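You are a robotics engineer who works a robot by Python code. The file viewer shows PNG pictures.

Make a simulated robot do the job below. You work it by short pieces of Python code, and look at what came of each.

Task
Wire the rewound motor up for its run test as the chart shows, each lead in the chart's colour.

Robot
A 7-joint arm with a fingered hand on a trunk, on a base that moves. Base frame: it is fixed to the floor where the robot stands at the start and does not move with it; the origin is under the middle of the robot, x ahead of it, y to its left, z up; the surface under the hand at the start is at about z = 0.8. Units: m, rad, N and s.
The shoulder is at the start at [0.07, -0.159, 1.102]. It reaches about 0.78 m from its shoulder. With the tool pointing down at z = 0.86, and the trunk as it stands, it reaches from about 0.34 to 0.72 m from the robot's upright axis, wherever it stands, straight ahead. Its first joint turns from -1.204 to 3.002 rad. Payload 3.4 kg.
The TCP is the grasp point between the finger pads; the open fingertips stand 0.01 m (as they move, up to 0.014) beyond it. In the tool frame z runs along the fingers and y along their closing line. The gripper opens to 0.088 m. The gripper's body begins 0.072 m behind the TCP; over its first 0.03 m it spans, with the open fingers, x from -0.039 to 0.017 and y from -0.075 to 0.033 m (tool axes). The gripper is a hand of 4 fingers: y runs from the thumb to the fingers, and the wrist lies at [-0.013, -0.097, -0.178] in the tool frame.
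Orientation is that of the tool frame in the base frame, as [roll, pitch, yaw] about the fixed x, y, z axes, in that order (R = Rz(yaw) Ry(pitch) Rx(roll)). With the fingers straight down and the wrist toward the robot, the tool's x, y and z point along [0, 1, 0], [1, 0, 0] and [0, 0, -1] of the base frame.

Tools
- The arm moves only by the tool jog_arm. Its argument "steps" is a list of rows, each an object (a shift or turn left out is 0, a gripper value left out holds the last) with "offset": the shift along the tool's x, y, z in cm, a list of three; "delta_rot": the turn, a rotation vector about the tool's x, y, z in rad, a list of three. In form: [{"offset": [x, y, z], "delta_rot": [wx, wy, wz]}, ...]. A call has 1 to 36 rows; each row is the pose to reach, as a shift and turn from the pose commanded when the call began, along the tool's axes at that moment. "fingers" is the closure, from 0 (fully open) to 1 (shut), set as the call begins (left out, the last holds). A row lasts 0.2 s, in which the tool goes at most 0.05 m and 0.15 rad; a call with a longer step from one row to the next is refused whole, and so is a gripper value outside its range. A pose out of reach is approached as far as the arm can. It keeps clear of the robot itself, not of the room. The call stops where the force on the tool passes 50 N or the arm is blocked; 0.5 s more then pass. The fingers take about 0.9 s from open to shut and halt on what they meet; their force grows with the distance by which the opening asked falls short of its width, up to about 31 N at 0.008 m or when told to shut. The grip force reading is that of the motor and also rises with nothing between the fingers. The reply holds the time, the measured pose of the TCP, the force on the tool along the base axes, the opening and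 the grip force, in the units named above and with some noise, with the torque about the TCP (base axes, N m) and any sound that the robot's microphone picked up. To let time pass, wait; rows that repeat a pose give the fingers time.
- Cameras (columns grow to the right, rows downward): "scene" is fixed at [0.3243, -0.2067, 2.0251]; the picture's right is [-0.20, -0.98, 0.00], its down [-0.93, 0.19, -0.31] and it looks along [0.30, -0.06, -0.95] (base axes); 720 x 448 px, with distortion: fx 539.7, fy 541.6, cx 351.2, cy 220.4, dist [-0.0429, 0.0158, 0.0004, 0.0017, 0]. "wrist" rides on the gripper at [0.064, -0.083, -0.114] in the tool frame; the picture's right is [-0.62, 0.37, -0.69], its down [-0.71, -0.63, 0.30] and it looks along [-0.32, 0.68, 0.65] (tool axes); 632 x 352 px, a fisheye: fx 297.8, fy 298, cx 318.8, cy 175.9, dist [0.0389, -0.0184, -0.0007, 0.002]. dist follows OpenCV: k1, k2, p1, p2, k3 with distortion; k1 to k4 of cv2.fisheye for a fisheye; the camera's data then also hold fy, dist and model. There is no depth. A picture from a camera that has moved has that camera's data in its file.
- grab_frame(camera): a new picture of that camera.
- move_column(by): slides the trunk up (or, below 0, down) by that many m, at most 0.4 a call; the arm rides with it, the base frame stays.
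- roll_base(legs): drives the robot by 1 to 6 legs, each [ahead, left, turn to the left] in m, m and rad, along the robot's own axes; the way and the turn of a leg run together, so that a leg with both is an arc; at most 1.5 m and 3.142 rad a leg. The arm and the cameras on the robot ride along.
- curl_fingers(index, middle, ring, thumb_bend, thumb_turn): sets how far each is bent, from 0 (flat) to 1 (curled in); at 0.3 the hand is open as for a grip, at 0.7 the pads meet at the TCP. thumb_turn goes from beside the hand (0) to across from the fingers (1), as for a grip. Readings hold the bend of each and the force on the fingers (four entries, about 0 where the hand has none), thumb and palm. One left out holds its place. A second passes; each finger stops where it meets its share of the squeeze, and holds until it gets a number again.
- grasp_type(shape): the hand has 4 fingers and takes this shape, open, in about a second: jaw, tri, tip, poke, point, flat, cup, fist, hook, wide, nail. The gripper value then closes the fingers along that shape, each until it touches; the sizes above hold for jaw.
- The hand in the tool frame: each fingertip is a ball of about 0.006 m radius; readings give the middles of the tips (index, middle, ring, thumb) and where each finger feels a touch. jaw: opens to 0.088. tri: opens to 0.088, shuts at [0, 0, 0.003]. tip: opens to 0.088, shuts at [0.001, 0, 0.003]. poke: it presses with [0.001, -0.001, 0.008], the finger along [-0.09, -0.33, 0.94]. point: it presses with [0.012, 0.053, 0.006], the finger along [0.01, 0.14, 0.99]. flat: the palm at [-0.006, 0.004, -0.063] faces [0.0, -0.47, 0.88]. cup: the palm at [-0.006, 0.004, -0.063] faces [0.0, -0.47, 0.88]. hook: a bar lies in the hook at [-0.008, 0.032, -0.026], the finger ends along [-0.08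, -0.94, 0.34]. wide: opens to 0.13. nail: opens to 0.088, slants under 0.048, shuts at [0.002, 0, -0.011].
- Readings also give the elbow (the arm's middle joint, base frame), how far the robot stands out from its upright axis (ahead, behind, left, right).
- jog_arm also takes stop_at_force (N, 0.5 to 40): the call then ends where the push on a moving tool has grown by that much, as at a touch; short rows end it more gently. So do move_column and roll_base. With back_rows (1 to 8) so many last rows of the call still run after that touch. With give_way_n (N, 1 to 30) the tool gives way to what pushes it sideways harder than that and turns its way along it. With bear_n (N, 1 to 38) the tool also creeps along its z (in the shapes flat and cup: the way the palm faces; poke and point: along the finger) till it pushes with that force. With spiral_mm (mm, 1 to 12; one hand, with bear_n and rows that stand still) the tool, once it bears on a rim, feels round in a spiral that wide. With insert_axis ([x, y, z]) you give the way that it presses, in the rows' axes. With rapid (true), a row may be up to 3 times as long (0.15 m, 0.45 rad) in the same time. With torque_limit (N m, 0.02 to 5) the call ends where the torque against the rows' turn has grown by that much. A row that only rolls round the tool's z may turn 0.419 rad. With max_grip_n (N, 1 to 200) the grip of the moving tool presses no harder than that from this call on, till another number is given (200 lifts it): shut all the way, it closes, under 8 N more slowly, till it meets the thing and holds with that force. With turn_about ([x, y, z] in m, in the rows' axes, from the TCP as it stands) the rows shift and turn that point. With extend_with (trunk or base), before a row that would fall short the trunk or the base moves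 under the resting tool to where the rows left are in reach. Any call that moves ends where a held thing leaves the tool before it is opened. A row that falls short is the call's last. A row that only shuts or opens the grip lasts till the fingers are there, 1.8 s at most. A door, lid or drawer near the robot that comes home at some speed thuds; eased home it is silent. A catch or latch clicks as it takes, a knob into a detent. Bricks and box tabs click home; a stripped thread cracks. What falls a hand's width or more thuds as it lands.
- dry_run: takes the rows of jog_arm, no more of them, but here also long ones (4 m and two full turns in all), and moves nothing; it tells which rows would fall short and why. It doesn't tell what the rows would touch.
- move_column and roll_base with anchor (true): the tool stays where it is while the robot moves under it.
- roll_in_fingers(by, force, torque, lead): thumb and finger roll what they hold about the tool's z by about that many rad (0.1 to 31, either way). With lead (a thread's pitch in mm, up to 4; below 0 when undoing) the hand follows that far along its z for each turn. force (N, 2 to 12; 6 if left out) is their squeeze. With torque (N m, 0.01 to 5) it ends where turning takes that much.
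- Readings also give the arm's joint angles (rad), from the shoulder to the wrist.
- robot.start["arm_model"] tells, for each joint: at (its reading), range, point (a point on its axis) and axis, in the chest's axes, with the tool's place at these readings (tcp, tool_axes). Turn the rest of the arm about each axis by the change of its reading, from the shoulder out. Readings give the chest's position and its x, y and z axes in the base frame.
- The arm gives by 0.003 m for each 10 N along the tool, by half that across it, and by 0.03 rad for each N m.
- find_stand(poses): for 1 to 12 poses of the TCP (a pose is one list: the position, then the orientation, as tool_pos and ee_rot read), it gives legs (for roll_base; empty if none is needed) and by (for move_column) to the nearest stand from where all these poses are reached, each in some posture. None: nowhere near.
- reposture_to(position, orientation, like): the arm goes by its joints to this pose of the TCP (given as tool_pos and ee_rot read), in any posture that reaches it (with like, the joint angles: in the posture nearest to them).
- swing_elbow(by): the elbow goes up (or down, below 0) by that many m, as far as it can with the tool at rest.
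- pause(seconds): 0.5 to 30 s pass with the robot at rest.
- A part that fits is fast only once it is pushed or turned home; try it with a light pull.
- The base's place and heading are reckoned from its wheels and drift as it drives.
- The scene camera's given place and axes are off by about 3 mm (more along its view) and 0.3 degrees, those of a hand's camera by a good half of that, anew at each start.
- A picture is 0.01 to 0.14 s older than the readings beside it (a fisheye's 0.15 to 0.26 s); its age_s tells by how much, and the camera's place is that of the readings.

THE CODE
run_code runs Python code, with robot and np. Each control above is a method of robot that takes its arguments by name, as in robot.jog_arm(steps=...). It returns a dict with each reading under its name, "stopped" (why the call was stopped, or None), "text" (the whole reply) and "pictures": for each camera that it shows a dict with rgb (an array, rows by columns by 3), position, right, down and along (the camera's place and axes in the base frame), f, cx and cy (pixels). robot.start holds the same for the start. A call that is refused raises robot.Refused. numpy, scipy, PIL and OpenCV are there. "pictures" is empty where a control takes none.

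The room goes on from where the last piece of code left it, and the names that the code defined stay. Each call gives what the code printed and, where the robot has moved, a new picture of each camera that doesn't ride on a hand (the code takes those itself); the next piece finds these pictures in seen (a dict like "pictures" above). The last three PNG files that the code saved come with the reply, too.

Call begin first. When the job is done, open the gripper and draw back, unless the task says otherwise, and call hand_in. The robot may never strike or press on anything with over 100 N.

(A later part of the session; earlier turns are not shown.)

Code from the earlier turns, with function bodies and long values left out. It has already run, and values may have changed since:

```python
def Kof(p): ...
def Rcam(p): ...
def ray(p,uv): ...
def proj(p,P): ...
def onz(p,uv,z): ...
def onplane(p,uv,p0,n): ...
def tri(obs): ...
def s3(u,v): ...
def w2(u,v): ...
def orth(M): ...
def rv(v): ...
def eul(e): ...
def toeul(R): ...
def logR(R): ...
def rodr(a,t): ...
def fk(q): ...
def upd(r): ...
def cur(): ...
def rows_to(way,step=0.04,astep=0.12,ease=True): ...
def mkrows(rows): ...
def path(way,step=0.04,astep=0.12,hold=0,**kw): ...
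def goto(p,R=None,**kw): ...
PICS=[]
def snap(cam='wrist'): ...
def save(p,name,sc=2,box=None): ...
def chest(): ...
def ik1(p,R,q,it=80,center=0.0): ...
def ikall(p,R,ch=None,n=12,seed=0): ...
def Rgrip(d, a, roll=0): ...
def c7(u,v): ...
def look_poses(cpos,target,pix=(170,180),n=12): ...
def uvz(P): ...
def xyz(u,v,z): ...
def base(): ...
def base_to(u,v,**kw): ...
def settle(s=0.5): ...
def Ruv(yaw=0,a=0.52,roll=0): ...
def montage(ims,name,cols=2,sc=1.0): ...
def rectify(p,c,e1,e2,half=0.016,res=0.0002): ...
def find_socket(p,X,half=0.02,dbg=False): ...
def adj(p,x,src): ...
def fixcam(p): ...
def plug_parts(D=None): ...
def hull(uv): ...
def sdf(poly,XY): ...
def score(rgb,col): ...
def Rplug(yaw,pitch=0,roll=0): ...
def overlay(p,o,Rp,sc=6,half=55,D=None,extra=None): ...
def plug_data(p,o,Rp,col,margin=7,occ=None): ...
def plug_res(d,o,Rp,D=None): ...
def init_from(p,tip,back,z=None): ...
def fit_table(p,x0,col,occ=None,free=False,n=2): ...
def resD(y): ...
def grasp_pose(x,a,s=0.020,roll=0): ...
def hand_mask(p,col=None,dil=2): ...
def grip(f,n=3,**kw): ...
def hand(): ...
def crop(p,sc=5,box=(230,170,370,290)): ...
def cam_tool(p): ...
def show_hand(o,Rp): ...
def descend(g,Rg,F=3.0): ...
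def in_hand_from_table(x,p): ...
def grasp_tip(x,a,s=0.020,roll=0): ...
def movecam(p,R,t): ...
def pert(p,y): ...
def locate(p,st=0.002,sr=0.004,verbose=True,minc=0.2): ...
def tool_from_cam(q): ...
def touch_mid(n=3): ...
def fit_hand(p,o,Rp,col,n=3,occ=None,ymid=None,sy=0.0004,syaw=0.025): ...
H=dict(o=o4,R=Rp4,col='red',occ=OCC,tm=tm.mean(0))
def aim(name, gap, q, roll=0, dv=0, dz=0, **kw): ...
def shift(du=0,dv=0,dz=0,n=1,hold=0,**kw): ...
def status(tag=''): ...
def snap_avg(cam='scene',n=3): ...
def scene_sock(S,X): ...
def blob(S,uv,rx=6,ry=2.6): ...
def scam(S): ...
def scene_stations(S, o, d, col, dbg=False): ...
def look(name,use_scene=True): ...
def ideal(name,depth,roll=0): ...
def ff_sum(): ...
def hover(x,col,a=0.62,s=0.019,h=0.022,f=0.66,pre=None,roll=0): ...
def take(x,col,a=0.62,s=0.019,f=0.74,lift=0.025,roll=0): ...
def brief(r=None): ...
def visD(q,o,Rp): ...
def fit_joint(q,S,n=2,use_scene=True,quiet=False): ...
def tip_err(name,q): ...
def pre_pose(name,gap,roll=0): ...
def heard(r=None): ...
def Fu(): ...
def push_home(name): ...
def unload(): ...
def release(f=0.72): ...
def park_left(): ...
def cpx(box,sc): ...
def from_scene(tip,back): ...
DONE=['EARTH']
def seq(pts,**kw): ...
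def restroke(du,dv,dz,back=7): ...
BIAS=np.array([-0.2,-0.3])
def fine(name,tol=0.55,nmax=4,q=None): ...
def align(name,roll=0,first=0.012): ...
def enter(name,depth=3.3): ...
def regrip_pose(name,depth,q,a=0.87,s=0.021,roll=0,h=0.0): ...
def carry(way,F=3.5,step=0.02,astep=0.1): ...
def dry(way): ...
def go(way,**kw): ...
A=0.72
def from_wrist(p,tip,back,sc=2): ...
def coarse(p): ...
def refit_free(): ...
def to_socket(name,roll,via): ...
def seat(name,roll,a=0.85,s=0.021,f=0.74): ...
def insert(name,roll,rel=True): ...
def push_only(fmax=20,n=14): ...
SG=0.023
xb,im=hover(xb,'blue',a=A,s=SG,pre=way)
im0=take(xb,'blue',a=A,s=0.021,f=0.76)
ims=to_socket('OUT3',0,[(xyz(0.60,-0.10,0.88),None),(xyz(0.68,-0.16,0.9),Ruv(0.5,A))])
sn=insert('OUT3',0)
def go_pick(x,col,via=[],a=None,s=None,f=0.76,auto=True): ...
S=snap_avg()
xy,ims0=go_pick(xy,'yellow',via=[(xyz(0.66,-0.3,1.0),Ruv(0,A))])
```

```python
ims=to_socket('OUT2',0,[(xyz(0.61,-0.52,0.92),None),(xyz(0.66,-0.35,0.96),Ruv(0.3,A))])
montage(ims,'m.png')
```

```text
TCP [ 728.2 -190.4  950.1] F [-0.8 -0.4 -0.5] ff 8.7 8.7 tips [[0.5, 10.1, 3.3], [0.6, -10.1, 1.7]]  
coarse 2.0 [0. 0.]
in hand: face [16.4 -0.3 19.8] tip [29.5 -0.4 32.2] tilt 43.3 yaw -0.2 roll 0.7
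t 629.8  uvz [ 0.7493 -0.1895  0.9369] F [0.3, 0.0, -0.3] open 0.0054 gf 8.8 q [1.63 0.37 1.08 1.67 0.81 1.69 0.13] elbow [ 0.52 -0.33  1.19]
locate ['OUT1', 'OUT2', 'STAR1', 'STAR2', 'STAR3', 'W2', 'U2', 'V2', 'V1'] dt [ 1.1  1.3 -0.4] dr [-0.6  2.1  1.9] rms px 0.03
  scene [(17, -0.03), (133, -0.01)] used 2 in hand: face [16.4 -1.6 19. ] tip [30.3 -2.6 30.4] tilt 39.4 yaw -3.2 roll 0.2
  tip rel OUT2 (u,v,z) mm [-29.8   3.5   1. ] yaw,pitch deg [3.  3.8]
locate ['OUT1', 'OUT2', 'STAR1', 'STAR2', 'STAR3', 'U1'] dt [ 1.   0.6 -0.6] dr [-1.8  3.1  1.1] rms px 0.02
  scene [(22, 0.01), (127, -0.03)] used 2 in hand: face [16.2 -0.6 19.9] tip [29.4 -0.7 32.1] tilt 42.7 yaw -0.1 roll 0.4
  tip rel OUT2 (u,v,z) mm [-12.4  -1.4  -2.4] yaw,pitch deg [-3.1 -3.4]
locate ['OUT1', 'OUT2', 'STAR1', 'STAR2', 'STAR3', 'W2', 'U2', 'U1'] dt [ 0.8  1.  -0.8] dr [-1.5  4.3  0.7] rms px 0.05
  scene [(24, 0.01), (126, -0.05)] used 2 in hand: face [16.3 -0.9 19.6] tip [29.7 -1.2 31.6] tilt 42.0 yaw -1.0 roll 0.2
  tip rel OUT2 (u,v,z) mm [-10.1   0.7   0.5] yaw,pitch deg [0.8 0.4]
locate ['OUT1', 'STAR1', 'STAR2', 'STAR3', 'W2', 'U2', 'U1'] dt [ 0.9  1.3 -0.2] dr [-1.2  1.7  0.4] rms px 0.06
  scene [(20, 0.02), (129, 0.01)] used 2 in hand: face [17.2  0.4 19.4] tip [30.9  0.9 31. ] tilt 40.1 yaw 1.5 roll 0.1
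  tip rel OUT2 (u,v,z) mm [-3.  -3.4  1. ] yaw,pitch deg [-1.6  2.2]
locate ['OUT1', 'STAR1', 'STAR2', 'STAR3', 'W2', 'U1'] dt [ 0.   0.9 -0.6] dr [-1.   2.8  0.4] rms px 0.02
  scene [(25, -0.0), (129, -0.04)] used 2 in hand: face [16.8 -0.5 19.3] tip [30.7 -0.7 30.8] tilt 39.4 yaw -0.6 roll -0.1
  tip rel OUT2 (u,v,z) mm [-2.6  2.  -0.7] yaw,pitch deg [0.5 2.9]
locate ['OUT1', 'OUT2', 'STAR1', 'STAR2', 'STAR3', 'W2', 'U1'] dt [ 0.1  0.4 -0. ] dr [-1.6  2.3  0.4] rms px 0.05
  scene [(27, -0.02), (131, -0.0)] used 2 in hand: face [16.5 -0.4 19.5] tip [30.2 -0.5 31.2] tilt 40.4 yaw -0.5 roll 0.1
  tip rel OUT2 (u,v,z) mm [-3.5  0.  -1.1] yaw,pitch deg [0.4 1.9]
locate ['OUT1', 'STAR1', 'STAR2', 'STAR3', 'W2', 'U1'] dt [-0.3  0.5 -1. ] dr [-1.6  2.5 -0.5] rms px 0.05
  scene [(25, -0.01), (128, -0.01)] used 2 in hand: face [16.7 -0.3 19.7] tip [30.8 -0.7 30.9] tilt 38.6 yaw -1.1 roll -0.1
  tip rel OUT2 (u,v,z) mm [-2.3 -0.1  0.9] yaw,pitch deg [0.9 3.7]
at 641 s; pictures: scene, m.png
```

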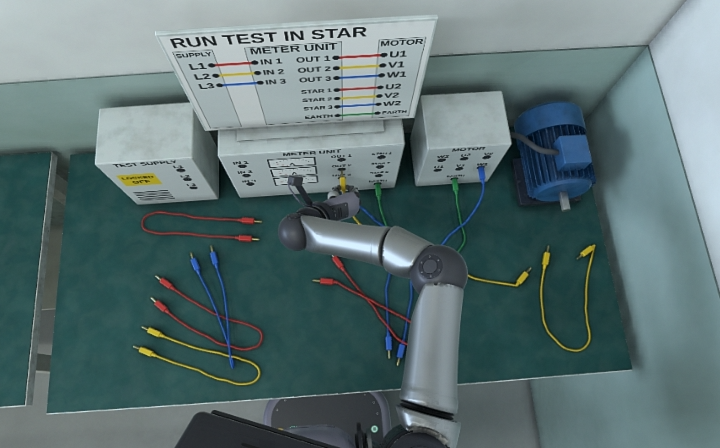

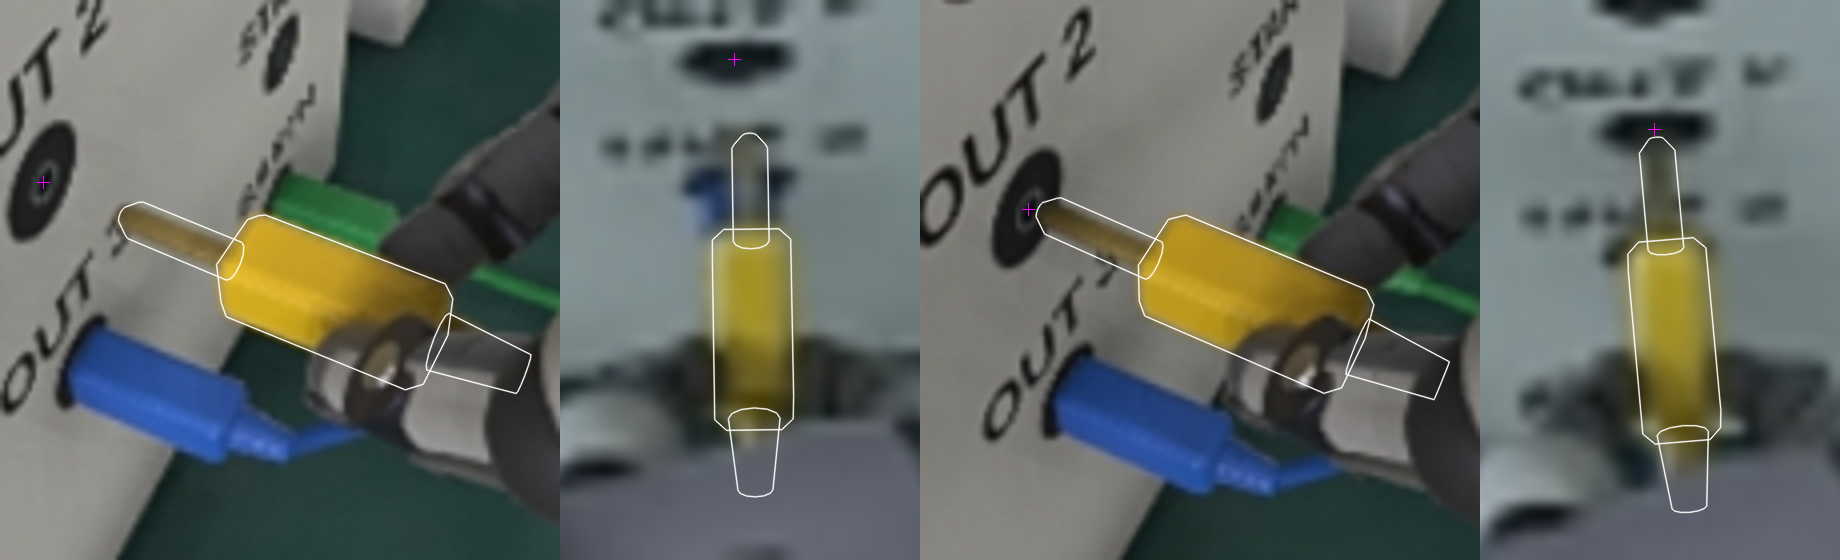

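```python
def verify(name,tol=0.9):
    for k in range(3):
        e0=H['err'].copy(); q,im=look(name); e=0.5*(e0+H['err']); H['err']=e; lat=e[1:]-BIAS
        if np.linalg.norm(lat)<tol: return True
        restroke(-e[0]-3,-lat[0]*0.7,-lat[1]*0.7); q,im=look(name)
    return np.linalg.norm(H['err'][1:]-BIAS)<1.2
if verify('OUT2'): sn=insert('OUT2',0);print(sn,DONE)
```

```text
locate ['OUT1', 'OUT2', 'STAR1', 'STAR2', 'STAR3', 'W2', 'U1'] dt [-0.3  0.5 -1. ] dr [-1.5  2.1 -0.8] rms px 0.05
  scene [(25, -0.0), (127, -0.01)] used 2 in hand: face [16.7 -0.3 19.7] tip [30.7 -0.6 31. ] tilt 39.1 yaw -0.8 roll -0.1
  tip rel OUT2 (u,v,z) mm [-2.3 -0.3  0.7] yaw,pitch deg [0.6 3.2]
locate ['OUT1', 'OUT2', 'STAR1', 'STAR2', 'STAR3', 'W2', 'U1'] dt [ 0.5  0.9 -0.8] dr [-2.1  1.9  1.5] rms px 0.06
  scene [(25, -0.02), (127, 0.01)] used 2 in hand: face [16.4 -0.2 19.8] tip [30.1 -0.3 31.5] tilt 40.6 yaw -0.3 roll 0.1
  tip rel OUT2 (u,v,z) mm [-4.2 -1.5 -1.6] yaw,pitch deg [0.2 1.7]
locate ['OUT1', 'OUT2', 'STAR1', 'STAR2', 'STAR3', 'W2', 'U1'] dt [ 0.7  0.8 -0.6] dr [-1.2  2.6  0.1] rms px 0.06
  scene [(25, -0.03), (129, 0.02)] used 2 in hand: face [16.4 -0.1 19.9] tip [30.1 -0.3 31.6] tilt 40.6 yaw -0.4 roll 0.1
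  tip rel OUT2 (u,v,z) mm [-4.1 -1.6 -1.6] yaw,pitch deg [0.2 1.7]
locate ['OUT1', 'OUT2', 'STAR1', 'STAR2', 'STAR3', 'W2', 'U1'] dt [ 0.2  0.9 -0.5] dr [-1.7  1.5  1.4] rms px 0.05
  scene [(25, -0.0), (128, -0.01)] used 2 in hand: face [16.7 -0.3 19.7] tip [30.7 -0.6 31. ] tilt 38.9 yaw -0.9 roll -0.1
  tip rel OUT2 (u,v,z) mm [-2.2 -0.   0.9] yaw,pitch deg [0.7 3.5]
locate ['OUT1', 'OUT2', 'STAR1', 'STAR2', 'STAR3', 'W2', 'U1'] dt [ 0.4  0.9 -0.5] dr [-1.   2.9  0.2] rms px 0.05
  scene [(26, -0.01), (129, -0.0)] used 2 in hand: face [16.7 -0.3 19.7] tip [30.6 -0.6 31.1] tilt 39.2 yaw -0.8 roll -0.1
  tip rel OUT2 (u,v,z) mm [-2.2 -0.1  0.9] yaw,pitch deg [0.6 3.2]
locate ['OUT1', 'OUT2', 'STAR1', 'STAR2', 'STAR3', 'W2', 'U2', 'U1'] dt [ 0.3  1.3 -0.8] dr [-1.   1.6  0.1] rms px 0.07
  scene [(24, -0.03), (128, 0.03)] used 2 in hand: face [16.9  0.1 18.9] tip [30.6  0.1 30.6] tilt 40.4 yaw -0.0 roll 0.2
  tip rel OUT2 (u,v,z) mm [-3.6 -0.9 -0.4] yaw,pitch deg [-0.2  1.9]
enter TCP [ 781.7 -191.3  938.1] F [-0.2 -0.3 -0. ] ff 8.8 8.6 tips [[0.5, 9.3, 2.8], [0.6, -9.9, 2.0]]  
locate ['OUT1', 'STAR1', 'STAR2', 'STAR3', 'W2'] dt [ 1.2  1.6 -0.7] dr [0.1 1.6 1.2] rms px 0.02
  scene [(19, 0.02), (126, -0.02)] used 2 in hand: face [16.8  0.4 19.3] tip [30.2  0.8 31.3] tilt 41.7 yaw 1.3 roll 0.0
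  tip rel OUT2 (u,v,z) mm [ 3.6 -0.4 -1. ] yaw,pitch deg [-1.5  0.7]
IN
mid TCP [ 790.  -192.2  938.9] F [-3.4  0.  -0.2] ff 18.7 18.5 tips [[0.5, 9.3, 2.8], [0.4, -9.6, 1.8]]  
at catch TCP [ 792.3 -191.2  937.4] F [-6.6  0.6 -0.6] ff 18.6 19.1 tips [[0.5, 9.3, 2.8], [0.4, -9.6, 1.8]]  
unloaded TCP [ 790.6 -191.4  938.4] F [ 0.4  0.3 -0.2] ff 8.0 8.3 tips [[0.5, 8.4, 3.2], [1.4, -10.4, 3.2]]  
locate ['OUT1', 'OUT2', 'STAR1', 'STAR2', 'STAR3'] dt [ 0.4  0.7 -1.2] dr [-1.9  0.6 -1.8] rms px 0.04
locate ['OUT1', 'OUT2', 'STAR1', 'STAR2', 'STAR3', 'W2', 'U1'] dt [ 1.8  1.1 -0.3] dr [-1.   2.2  0.3] rms px 0.08
regrip off [ 0.6 -0.1  0.3]
open 0.0057 gf 21.8 ff [19.9, 0.1, 0.1, 0.1, 19.8, 0.0] tips [[1.0, 7.4, 2.9], [-6.9, -2.3, -49.0], [0.4, -10.6, 2.5]] touch [[0.0015, 0.0049, 0.0033], None, None, [0.0011, -0.0064, 0.0026]] F [0.23, -0.06, 0.33]
  push 0 [-2.3 -0.2 -0.1] 791.4  [-0.02 -0.01  0.01] [1.0, 0.4]
  push 1 [-4.6  0.2  0. ] 791.9  [-0.01  0.04  0.01] [1.0, 0.6]
  push 2 [-6.   0.2  0.2] 793.6  [-0.02  0.02 -0.01] [1.0, 0.6]
  push 3 [-8.3 -0.2 -0.5] 794.2  [ 0.01  0.03 -0.02] [1.0, 0.6]
  push 4 [-9.8  0.4  0.4] 796.2  [ 0.03  0.03 -0.03] [1.0, 0.6]
  push 5 [-12.9   0.2   0.1] 795.0  [ 0.    0.05 -0.06] [1.0, -1.0]
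  push 6 [-10.7  -0.1   0.1] 798.6 heard: snap [ 0.01  0.02 -0.02] [1.0, -0.1]
  push 7 [-12.9  -0.5   0. ] 798.9  [-0.01  0.03 -0.01] [1.0, -0.1]
unloaded TCP [ 798.2 -191.5  936. ] F [-0.9  1.1 -0.3] ff 19.2 20.6 tips [[1.0, 7.4, 2.9], [2.1, -9.4, 2.0]]  
True ['EARTH', 'MEARTH', 'W1', 'OUT3', 'OUT2']
at 674 s; pictures: scene, m.png
```

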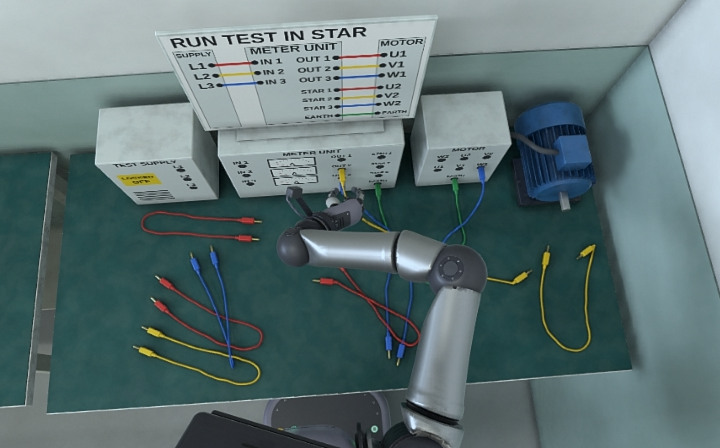

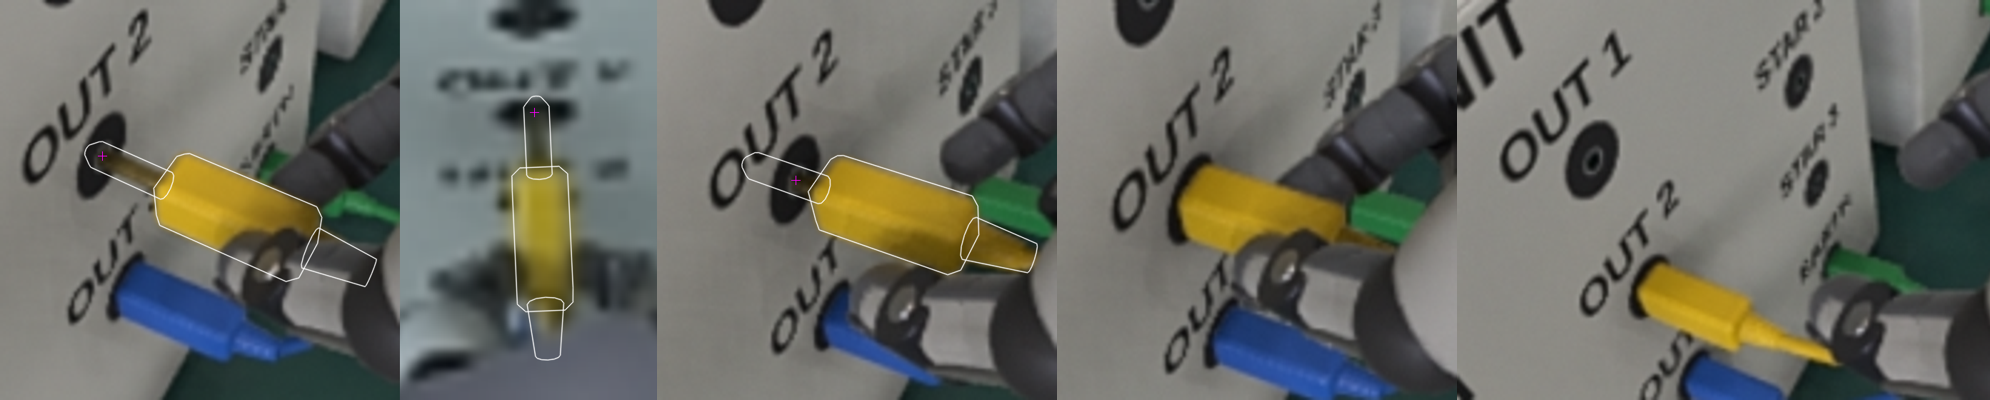

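```python
S=snap_avg();save(S,'c1.png',10,(490,240,570,310))
xy=from_scene((532,267.5),(517,282))
xy,ims0=go_pick(xy,'yellow',via=[(xyz(0.66,-0.3,1.02),Ruv(0,A)),(xyz(0.62,-0.5,0.97),Ruv(-0.4,A))])
if ims0: montage(ims0,'m.png')
```

```text
plug face uvz [ 0.587 -0.606  0.806] yaw rel -53
hover fit shift mm [-2.8  4.4] deg -8.7 rms 0.12 pose err [ 1.7 -0.2  0.1]
t 679.2  uvz [ 0.5732 -0.5857  0.8315] F [0.6, -0.7, -0.4] open 0.0301 gf 0.0 q [1.57 1.15 0.78 1.65 0.85 1.51 0.42] elbow [ 0.38 -0.5   1.17]
down 3 TCP-g [-0.4  0.3  1.7] ff [0.0, 0.0, 0.0, 0.0, 2.0, 0.1]
in hand: face [15.7  0.5 20.3] tip [29.2  0.5 32.2] tilt 41.4 yaw 0.1 roll -0.2
open 0.0089 gf 9.5 ff [8.3, 0.1, 0.1, 0.0, 8.3, 0.1] tips [[2.0, 8.2, 2.6], [-7.1, -1.4, -49.2], [-0.1, -10.8, 2.4]] touch [[0.0012, 0.0052, 0.0024], None, None, [0.0008, -0.0069, 0.0026]] F [-0.01, 0.12, 0.02]
open 0.0086 gf 8.8 ff [8.2, 0.0, 0.0, 0.0, 8.2, 0.0] tips [[2.6, 7.5, 3.1], [-7.1, -1.4, -49.2], [1.5, -11.9, 1.8]] touch [[0.0017, 0.0048, 0.0023], None, None, [0.001, -0.0078, 0.0017]] F [-0.06, 0.25, -0.59]
in hand: face [17.  -0.8 18.7] tip [30.5 -0.6 30.6] tilt 41.5 yaw 0.6 roll 0.2
at 689 s; pictures: scene, c1.png, m.png
```

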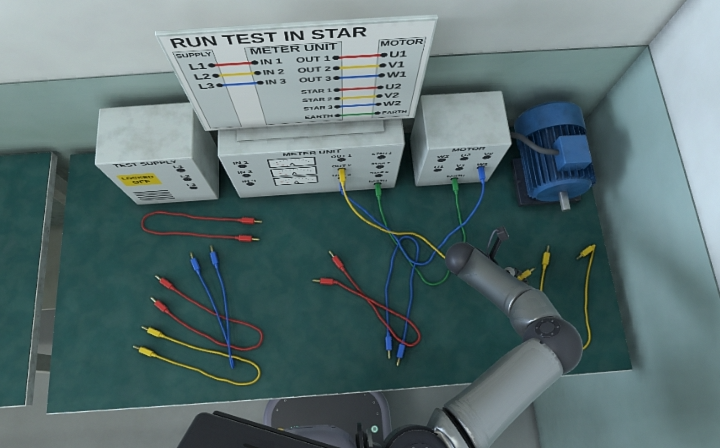

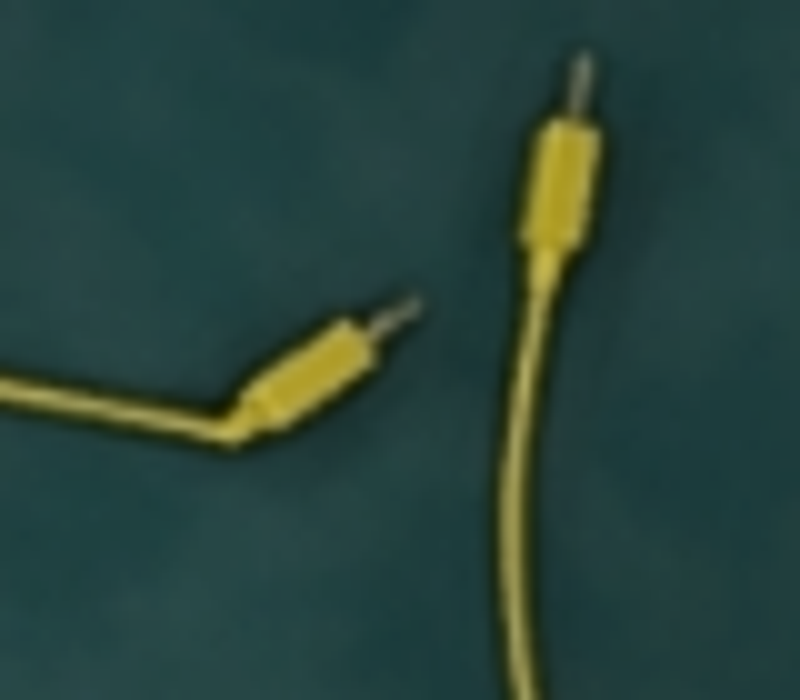

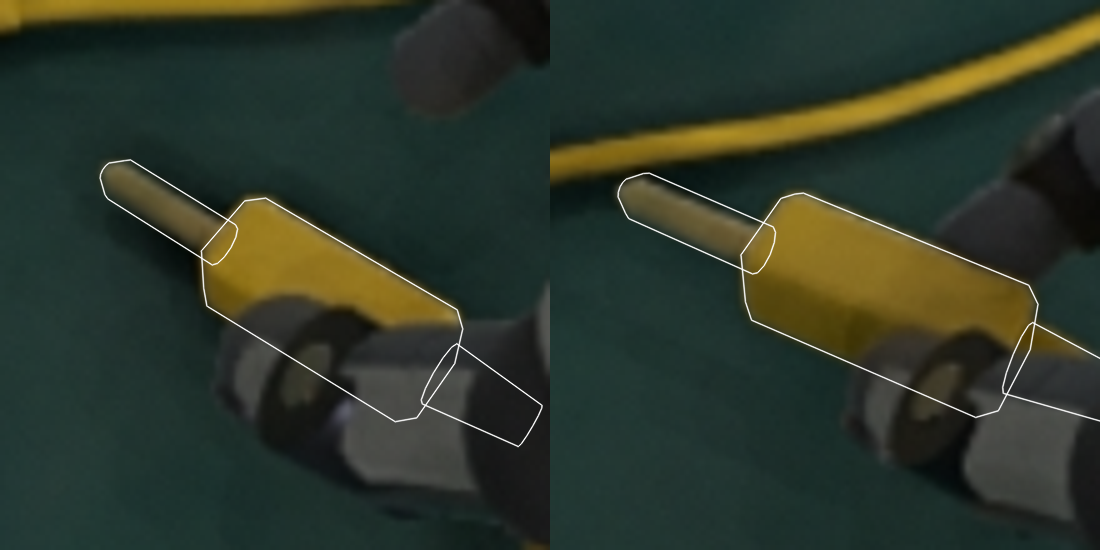

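```python
def fine(name,tol=0.6,nmax=4):
    for i in range(nmax):
        e=H['err']; lat=e[1:]-BIAS; gain=0.9 if i==0 else 0.55
        restroke(-e[0]-3,-lat[0]*gain,-lat[1]*gain)
        q,im=look(name); e=H['err']; lat=e[1:]-BIAS
        if np.linalg.norm(lat)<tol*(1+0.25*i) and e[0]>-4.5: break
    return im
ims=to_socket('V1',-0.15,[(xyz(0.59,-0.54,0.89),None),(xyz(0.65,-0.47,0.92),Ruv(-0.2,A))])
montage(ims,'m.png')
```

```text
TCP [ 729.4 -461.   907.7] F [-0.1  0.9 -0.7] ff 8.6 8.6 tips [[0.7, 8.8, 2.4], [2.0, -11.0, 1.3]]  
coarse 2.0 [0. 0.]
in hand: face [16.8 -0.2 19.1] tip [30.4  0.5 30.9] tilt 40.7 yaw 2.1 roll -0.1
t 695.2  uvz [ 0.7483 -0.4609  0.8983] F [0.2, 0.6, 0.5] open 0.0082 gf 9.1 q [ 1.75  0.94  0.74  1.7   0.46  1.25 -0.1 ] elbow [ 0.43 -0.47  1.2 ]
locate ['W2', 'U2', 'V2', 'U1', 'V1'] dt [1.8 0.6 0.4] dr [-1.7  2.9 -0.4] rms px 0.03
  scene [(32, 0.02), (130, -0.07)] used 2 in hand: face [16.3 -0.3 19.2] tip [29.7  0.3 31.2] tilt 41.9 yaw 2.0 roll 0.3
  tip rel V1 (u,v,z) mm [-29.5   1.4  -0.5] yaw,pitch deg [ 0.2 -1.3]
locate ['W2', 'U2', 'V2', 'U1', 'V1'] dt [1.9 0.3 0.5] dr [-1.5  1.6 -1.1] rms px 0.04
  scene [(22, 0.0), (125, -0.07)] used 2 in hand: face [16.1 -0.5 18.9] tip [29.7 -0.3 30.7] tilt 40.7 yaw 0.6 roll 0.3
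  tip rel V1 (u,v,z) mm [-12.9   0.   -0.8] yaw,pitch deg [1.3 0.9]
locate ['W2', 'U2', 'V2', 'U1', 'V1'] dt [ 1.2  0.4 -0.9] dr [-1.1  1.3 -0.6] rms px 0.05
  scene [(19, 0.0), (128, -0.08)] used 2 in hand: face [15.8 -1.4 19. ] tip [29.4 -1.8 30.8] tilt 40.9 yaw -1.4 roll -0.2
  tip rel V1 (u,v,z) mm [-2.3  0.8  0.2] yaw,pitch deg [3.2 0.4]
locate ['W2', 'U2', 'V2', 'U1', 'V1'] dt [ 1.3  0.1 -0.5] dr [-0.9  0.9 -0.6] rms px 0.07
  scene [(19, 0.0), (128, -0.05)] used 2 in hand: face [15.5 -1.3 19. ] tip [28.6 -1.4 31.3] tilt 43.2 yaw -0.3 roll -0.2
  tip rel V1 (u,v,z) mm [-3.6  0.2 -1.5] yaw,pitch deg [ 1.8 -1.7]
locate ['W2', 'U2', 'V2', 'U1', 'V1'] dt [ 1.2  0.6 -1.1] dr [-1.4  1.7  0.1] rms px 0.05
  scene [(18, 0.01), (128, -0.06)] used 2 in hand: face [15.8 -1.3 19. ] tip [29.3 -1.6 31. ] tilt 41.6 yaw -0.9 roll -0.2
  tip rel V1 (u,v,z) mm [-2.6  0.9  0.6] yaw,pitch deg [ 2.6 -0.2]
locate ['W2', 'U2', 'V2', 'U1', 'V1'] dt [ 0.7  0.9 -0.8] dr [-1.4  1.1 -0.8] rms px 0.06
  scene [(19, -0.02), (127, 0.0)] used 2 in hand: face [15.9 -1.5 18.8] tip [29.6 -1.9 30.6] tilt 40.7 yaw -1.5 roll -0.2
  tip rel V1 (u,v,z) mm [-2.6 -0.3 -0.7] yaw,pitch deg [3.3 0.6]
at 706 s; pictures: scene, m.png
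```

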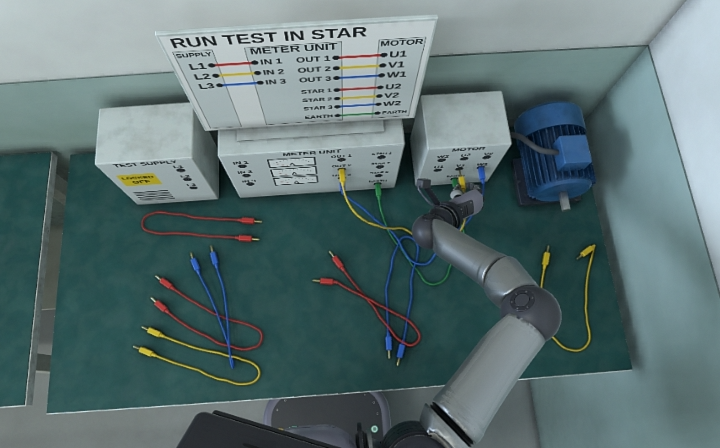

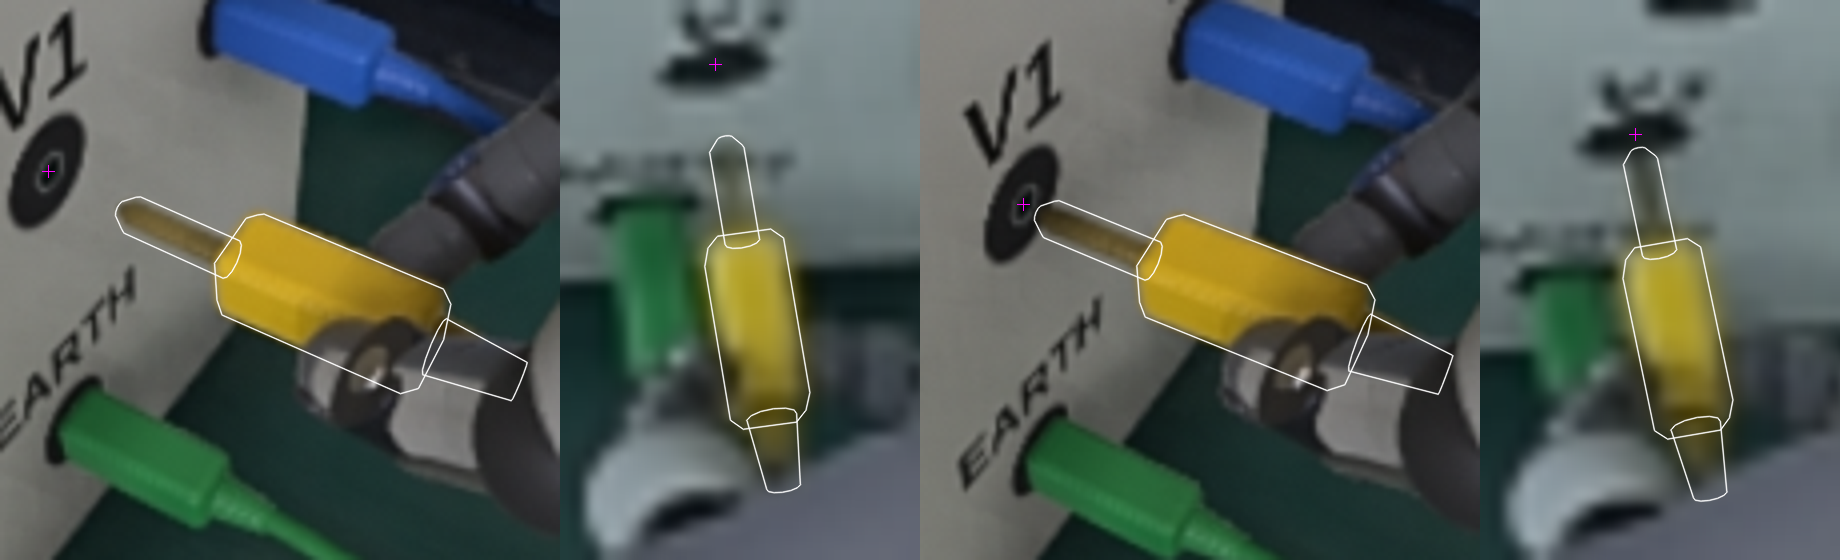

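```python
sn=insert('V1',-0.15);print(sn,DONE)
```

```text
enter TCP [ 780.5 -463.1  898.4] F [-0.1 -0.4 -0.2] ff 8.3 8.5 tips [[0.7, 8.8, 2.4], [-0.3, -11.2, 2.4]]  
locate ['W2', 'U2', 'V2', 'U1'] dt [ 1.3  0.6 -0.7] dr [ 0.2  1.4 -0.3] rms px 0.05
  scene [(16, 0.0), (128, -0.02)] used 2 in hand: face [16.  -1.3 18.8] tip [29.6 -1.6 30.6] tilt 41.0 yaw -0.9 roll -0.4
  tip rel V1 (u,v,z) mm [ 2.3 -0.2  0. ] yaw,pitch deg [2.7 0.4]
IN
mid TCP [ 789.8 -460.6  899.5] F [-2.9 -0.9  0.3] ff 17.5 16.5 tips [[0.7, 7.9, 3.6], [-0.7, -9.6, 2.9]]  
at catch TCP [ 791.6 -462.3  899.4] F [-7.5  1.  -0.2] ff 18.2 19.0 tips [[0.7, 7.9, 3.6], [-0.7, -9.6, 2.9]]  
unloaded TCP [ 790.3 -462.2  899.1] F [ 1.4 -0.4 -0.2] ff 8.2 8.2 tips [[1.2, 7.9, 2.9], [1.6, -10.3, 1.6]]  
locate ['W2', 'U2', 'V2', 'U1', 'V1'] dt [ 1.1  1.3 -0.4] dr [ 0.1  2.5 -0.5] rms px 0.05
locate ['W2', 'U2', 'V2', 'U1', 'V1'] dt [ 1.8  0.2 -0.1] dr [-0.8  0.5  0.6] rms px 0.03
regrip off [ 0.8 -1.   0.4]
open 0.0041 gf 21.2 ff [21.4, 0.1, 0.0, 0.1, 21.6, 0.0] tips [[1.0, 8.3, 3.6], [-7.2, -2.3, -48.5], [-0.5, -9.5, 2.9]] touch [[0.0007, 0.0055, 0.0026], None, None, [-0.0005, -0.0069, 0.003]] F [0.26, 0.12, 0.11]
  push 0 [-2.1  0.2  0.3] 789.5  [-0.02 -0.02  0.02] [1.0, -0.5]
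  push 1 [-4.3  0.7  0.2] 790.3  [ 0.06 -0.01 -0.03] [1.0, -0.8]
  push 2 [-7.3  0.1  0.3] 791.8  [0. 0. 0.] [1.0, -0.8]
  push 3 [-9.9  0.3  0.4] 792.3  [ 0.03  0.03 -0.03] [1.0, -0.8]
  push 4 [-11.4   0.8  -0.1] 792.9  [-0.03  0.   -0.06] [0.8, -0.8]
  push 5 [-13.2   1.    0.1] 794.0  [ 0.03  0.   -0.03] [0.8, -0.8]
  push 6 [-10.    0.3   0.7] 799.2 heard: snap [ 0.   -0.01 -0.03] [0.8, -0.1]
  push 7 [-12.    0.7   0.9] 799.5  [-0.01  0.03 -0.02] [0.8, -0.1]
unloaded TCP [ 795.8 -461.   896.4] F [-0.4 -0.6  0. ] ff 21.0 20.9 tips [[0.8, 7.8, 2.8], [2.7, -9.6, 1.1]]  
True ['EARTH', 'MEARTH', 'W1', 'OUT3', 'OUT2', 'V1']
at 731 s; pictures: scene, m.png
```

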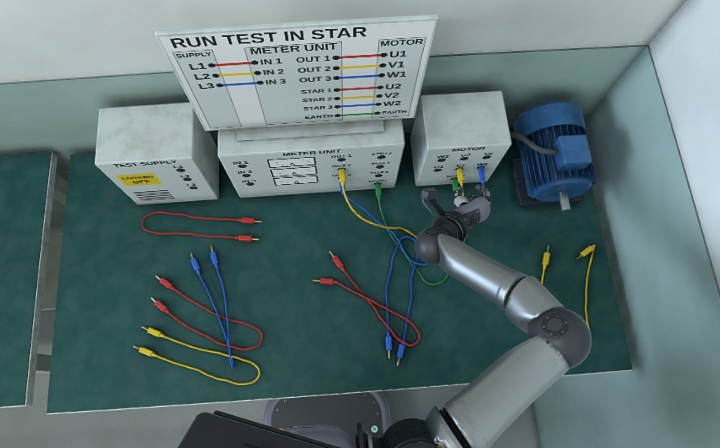

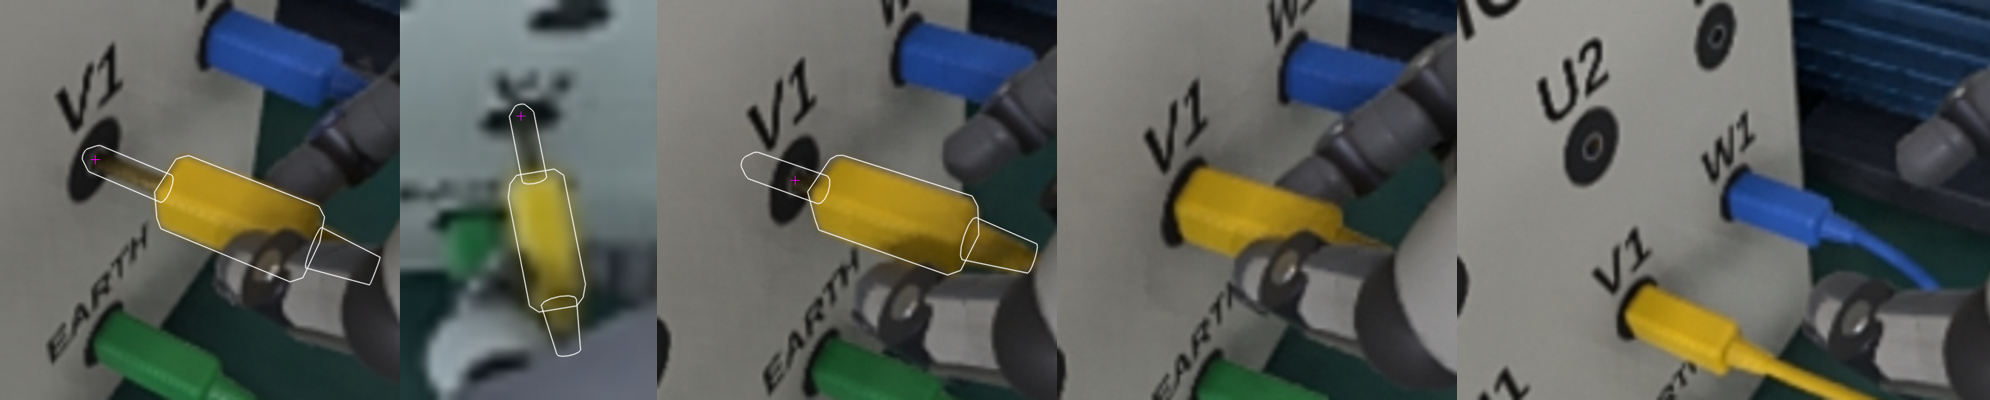

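```python
S=snap_avg();save(S,'c1.png',8,(300,215,460,375))
xr=from_scene((312,280.5),(333,281.5))
xr,ims0=go_pick(xr,'red',via=[(xyz(0.66,-0.42,1.0),Ruv(0,A))])
if ims0: montage(ims0,'m.png')
```

```text
plug face uvz [ 0.603 -0.125  0.806] yaw rel 83
hover fit shift mm [ 2.1 -0.1] deg -2.5 rms 0.096 pose err [-0.3  1.   0.3]
t 736.5  uvz [ 0.5992 -0.1489  0.8317] F [0.5, 0.5, -0.9] open 0.0303 gf 0.0 q [ 1.53  0.95  0.75  2.14 -0.36  0.63 -0.31] elbow [ 0.42 -0.47  1.15]
down 3 TCP-g [ 1.1 -1.2  0.5] ff [0.0, 0.0, 0.0, 0.0, 4.3, 0.1]
in hand: face [16.9 -0.5 20.1] tip [30.5 -0.6 31.9] tilt 41.0 yaw -0.3 roll 0.2
open 0.01 gf 9.1 ff [7.7, 0.0, 0.0, 0.0, 8.9, 0.1] tips [[1.7, 7.7, 3.3], [-7.3, -1.9, -48.5], [0.9, -13.4, 1.4]] touch [[0.0006, 0.0032, 0.0035], None, None, [-0.0002, -0.0092, 0.0017]] F [-0.28, 0.18, 1.25]
open 0.008 gf 9.8 ff [8.5, 0.0, 0.0, 0.0, 8.4, 0.0] tips [[0.8, 6.5, 3.1], [-7.3, -1.9, -48.5], [1.2, -12.2, 2.0]] touch [[0.0009, 0.0043, 0.003], None, None, [0.0009, -0.0078, 0.0021]] F [0.0, -0.32, -0.22]
in hand: face [16.9 -1.8 21.5] tip [29.8 -1.8 34. ] tilt 44.0 yaw -0.1 roll 0.1
at 747 s; pictures: scene, c1.png, m.png
```

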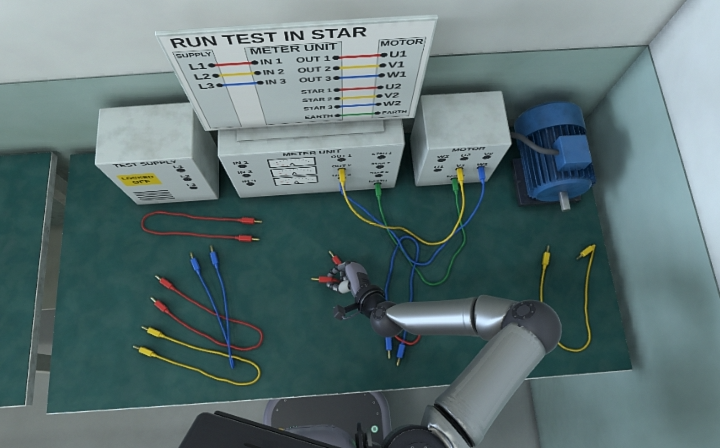

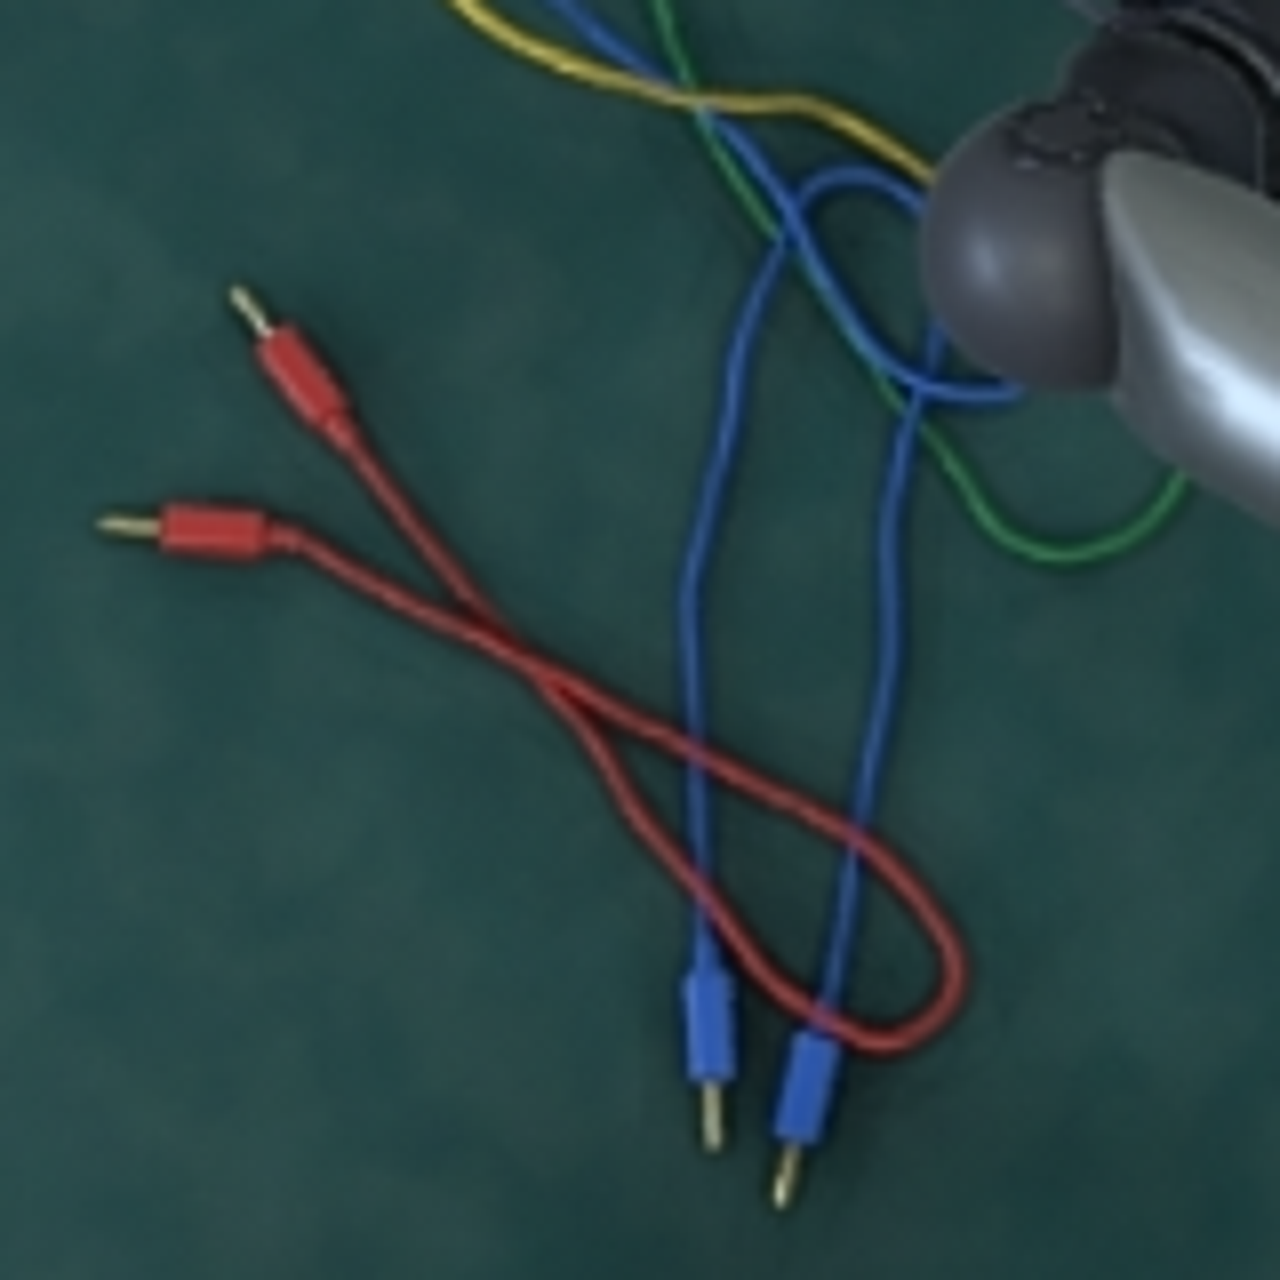

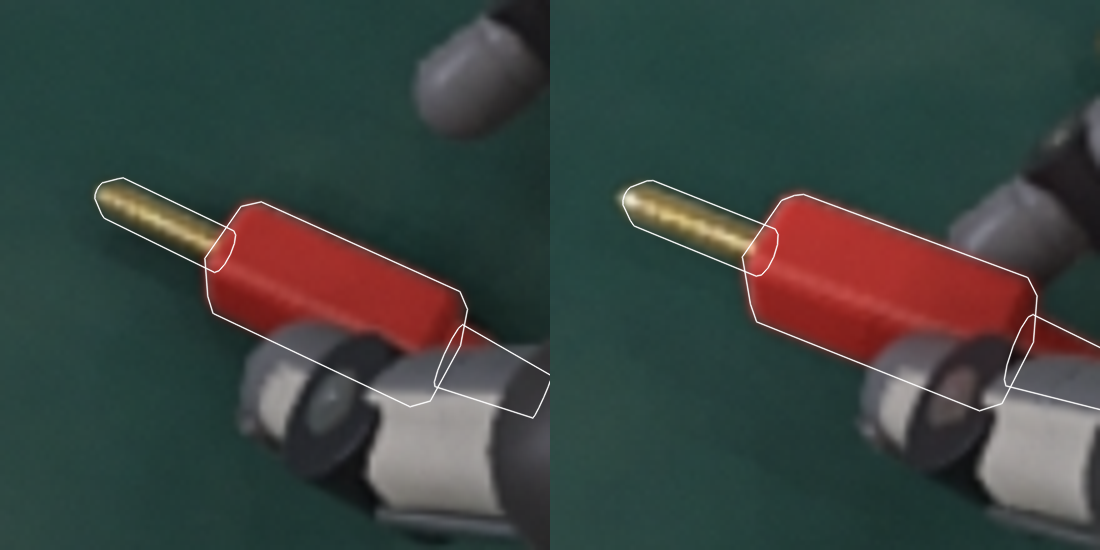

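```python
def plug_in(name,roll,via):
    ims=to_socket(name,roll,via);montage(ims,'a.png')
    good=np.linalg.norm(H['err'][1:]-BIAS)<0.95 and H['nst']>=1 and np.abs(H['ang']).max()<0.09
    if not good and H['nst']>=1: good=verify(name)
    if not good: print('NOT ALIGNED');return False
    sn=insert(name,roll);print(sn,DONE);return sn
sn=plug_in('U1',-0.15,[(xyz(0.60,-0.17,0.90),None),(xyz(0.64,-0.30,0.95),Ruv(0.5,A))])
```

```text
TCP [ 727.8 -411.3  909. ] F [ 0.1  0.2 -0.8] ff 8.2 8.2 tips [[0.8, 6.5, 3.1], [1.2, -12.2, 2.0]]  
coarse 2.0 [0. 0.]
in hand: face [17.2 -1.6 20.9] tip [30.7 -1.6 32.7] tilt 41.2 yaw 0.2 roll -0.1
t 754.8  uvz [ 0.7477 -0.4131  0.899 ] F [0.2, 0.6, 0.2] open 0.0078 gf 8.8 q [ 1.72  0.84  0.8   1.74  0.53  1.39 -0.04] elbow [ 0.45 -0.45  1.19]
locate ['W2', 'U2', 'V2', 'U1'] dt [ 0.8  1.2 -0.3] dr [-0.2  1.2  1.3] rms px 0.03
  scene [(32, -0.01), (126, -0.02)] used 2 in hand: face [16.5 -2.8 19.8] tip [30.  -3.4 31.7] tilt 41.4 yaw -1.9 roll 0.1
  tip rel U1 (u,v,z) mm [-30.5   1.5  -0.2] yaw,pitch deg [ 2.2 -0.6]
locate ['W2', 'U2', 'V2', 'U1'] dt [ 1.4  0.5 -0.7] dr [-0.7  2.6  1.8] rms px 0.02
  scene [(21, -0.03), (113, 0.01)] used 2 in hand: face [16.3 -2.8 19.9] tip [29.6 -3.3 32. ] tilt 42.4 yaw -1.7 roll 0.1
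  tip rel U1 (u,v,z) mm [-12.6   1.7  -1.3] yaw,pitch deg [-0.3 -0.9]
locate ['W2', 'U2', 'V2', 'U1'] dt [ 1.1  0.7 -1.4] dr [-0.4  0.9  1.2] rms px 0.01
  scene [(18, -0.0), (113, -0.03)] used 2 in hand: face [16.5 -2.7 20. ] tip [29.9 -3.2 32. ] tilt 41.8 yaw -1.7 roll -0.2
  tip rel U1 (u,v,z) mm [-2.7 -1.6  0.9] yaw,pitch deg [-0.2 -0.3]
locate ['W2', 'U2', 'V2', 'U1'] dt [ 1.4  1.1 -1.1] dr [-1.8  1.5  0.5] rms px 0.02
  scene [(18, -0.01), (113, -0.02)] used 2 in hand: face [16.7 -3.  19.6] tip [30.5 -3.9 31.2] tilt 40.0 yaw -2.9 roll -0.3
  tip rel U1 (u,v,z) mm [-2.6 -0.3 -0. ] yaw,pitch deg [1.2 1.3]
enter TCP [ 781.2 -412.6  899.7] F [-0.2 -0.4  0.1] ff 7.5 7.5 tips [[1.1, 7.9, 2.5], [-0.2, -12.2, 1.8]]  
locate ['W2', 'U2', 'V2', 'U1'] dt [ 1.1  0.6 -0.8] dr [-1.7  0.3  0.2] rms px 0.02
  scene [(15, 0.0), (111, -0.02)] used 2 in hand: face [16.4 -2.9 19.9] tip [29.8 -3.6 31.9] tilt 41.7 yaw -2.2 roll -0.4
  tip rel U1 (u,v,z) mm [ 3.4 -0.4 -0. ] yaw,pitch deg [ 0.3 -0.3]
IN
mid TCP [ 787.1 -413.   898.2] F [-3.9 -0.4  0. ] ff 17.5 17.3 tips [[1.1, 7.2, 2.8], [0.1, -11.7, 2.4]]  
at catch TCP [ 789.4 -411.9  899.9] F [-6.4 -0.2 -0.5] ff 18.7 19.5 tips [[1.1, 7.2, 2.8], [0.1, -11.7, 2.4]]  
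unloaded TCP [ 788.5 -411.4  898. ] F [ 0.1 -0.1 -0. ] ff 7.1 7.2 tips [[1.0, 6.8, 3.6], [2.9, -12.0, 2.4]]  
locate ['W2', 'U2', 'V2'] dt [ 1.   1.  -0.3] dr [-1.1 -0.   0.8] rms px 0.03
locate ['W2', 'U2', 'V2', 'U1'] dt [ 1.4  1.4 -0.9] dr [-2.4 -0.6 -1.2] rms px 0.02
regrip off [-0.3  0.2  0.3]
open 0.0063 gf 22.2 ff [20.1, 0.0, 0.0, 0.0, 19.8, 0.0] tips [[1.1, 6.9, 3.3], [-6.9, -1.4, -49.6], [-0.3, -10.6, 2.3]] touch [[0.0013, 0.0046, 0.0022], None, None, [0.0, -0.0067, 0.0024]] F [0.17, -0.73, 0.3]
  push 0 [-1.2 -0.8  0.1] 791.1  [-0.01  0.   -0.03] [1.1, -0.3]
  push 1 [-4.2 -0.4  0.1] 792.9  [ 0.02 -0.01 -0.03] [1.1, -0.3]
  push 2 [-6.  -0.8  0. ] 792.6  [ 0.01  0.01 -0.02] [1.1, -0.7]
  push 3 [-8.5 -0.3  0. ] 793.9  [-0.01 -0.01 -0.05] [1.1, -1.9]
  push 4 [-9.9 -0.2 -0.3] 795.2  [ 0.   -0.02  0.01] [1.1, -1.5]
  push 5 [-12.2   0.5  -0.4] 796.7  [ 0.01 -0.01 -0.01] [1.1, -1.5]
  push 6 [-10.5   0.5   0.1] 799.5 heard: snap [ 0.02  0.   -0.06] [1.1, -1.5]
  push 7 [-12.9   0.   -0. ] 799.9  [ 0.01  0.02 -0.01] [1.1, -1.5]
unloaded TCP [ 797.5 -411.8  896.2] F [-0.5  0.3 -0.1] ff 19.3 19.4 tips [[1.1, 6.9, 3.3], [1.8, -11.2, 1.7]]  
True ['EARTH', 'MEARTH', 'W1', 'OUT3', 'OUT2', 'V1', 'U1']
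at 788 s; pictures: scene, a.png, m.png
```

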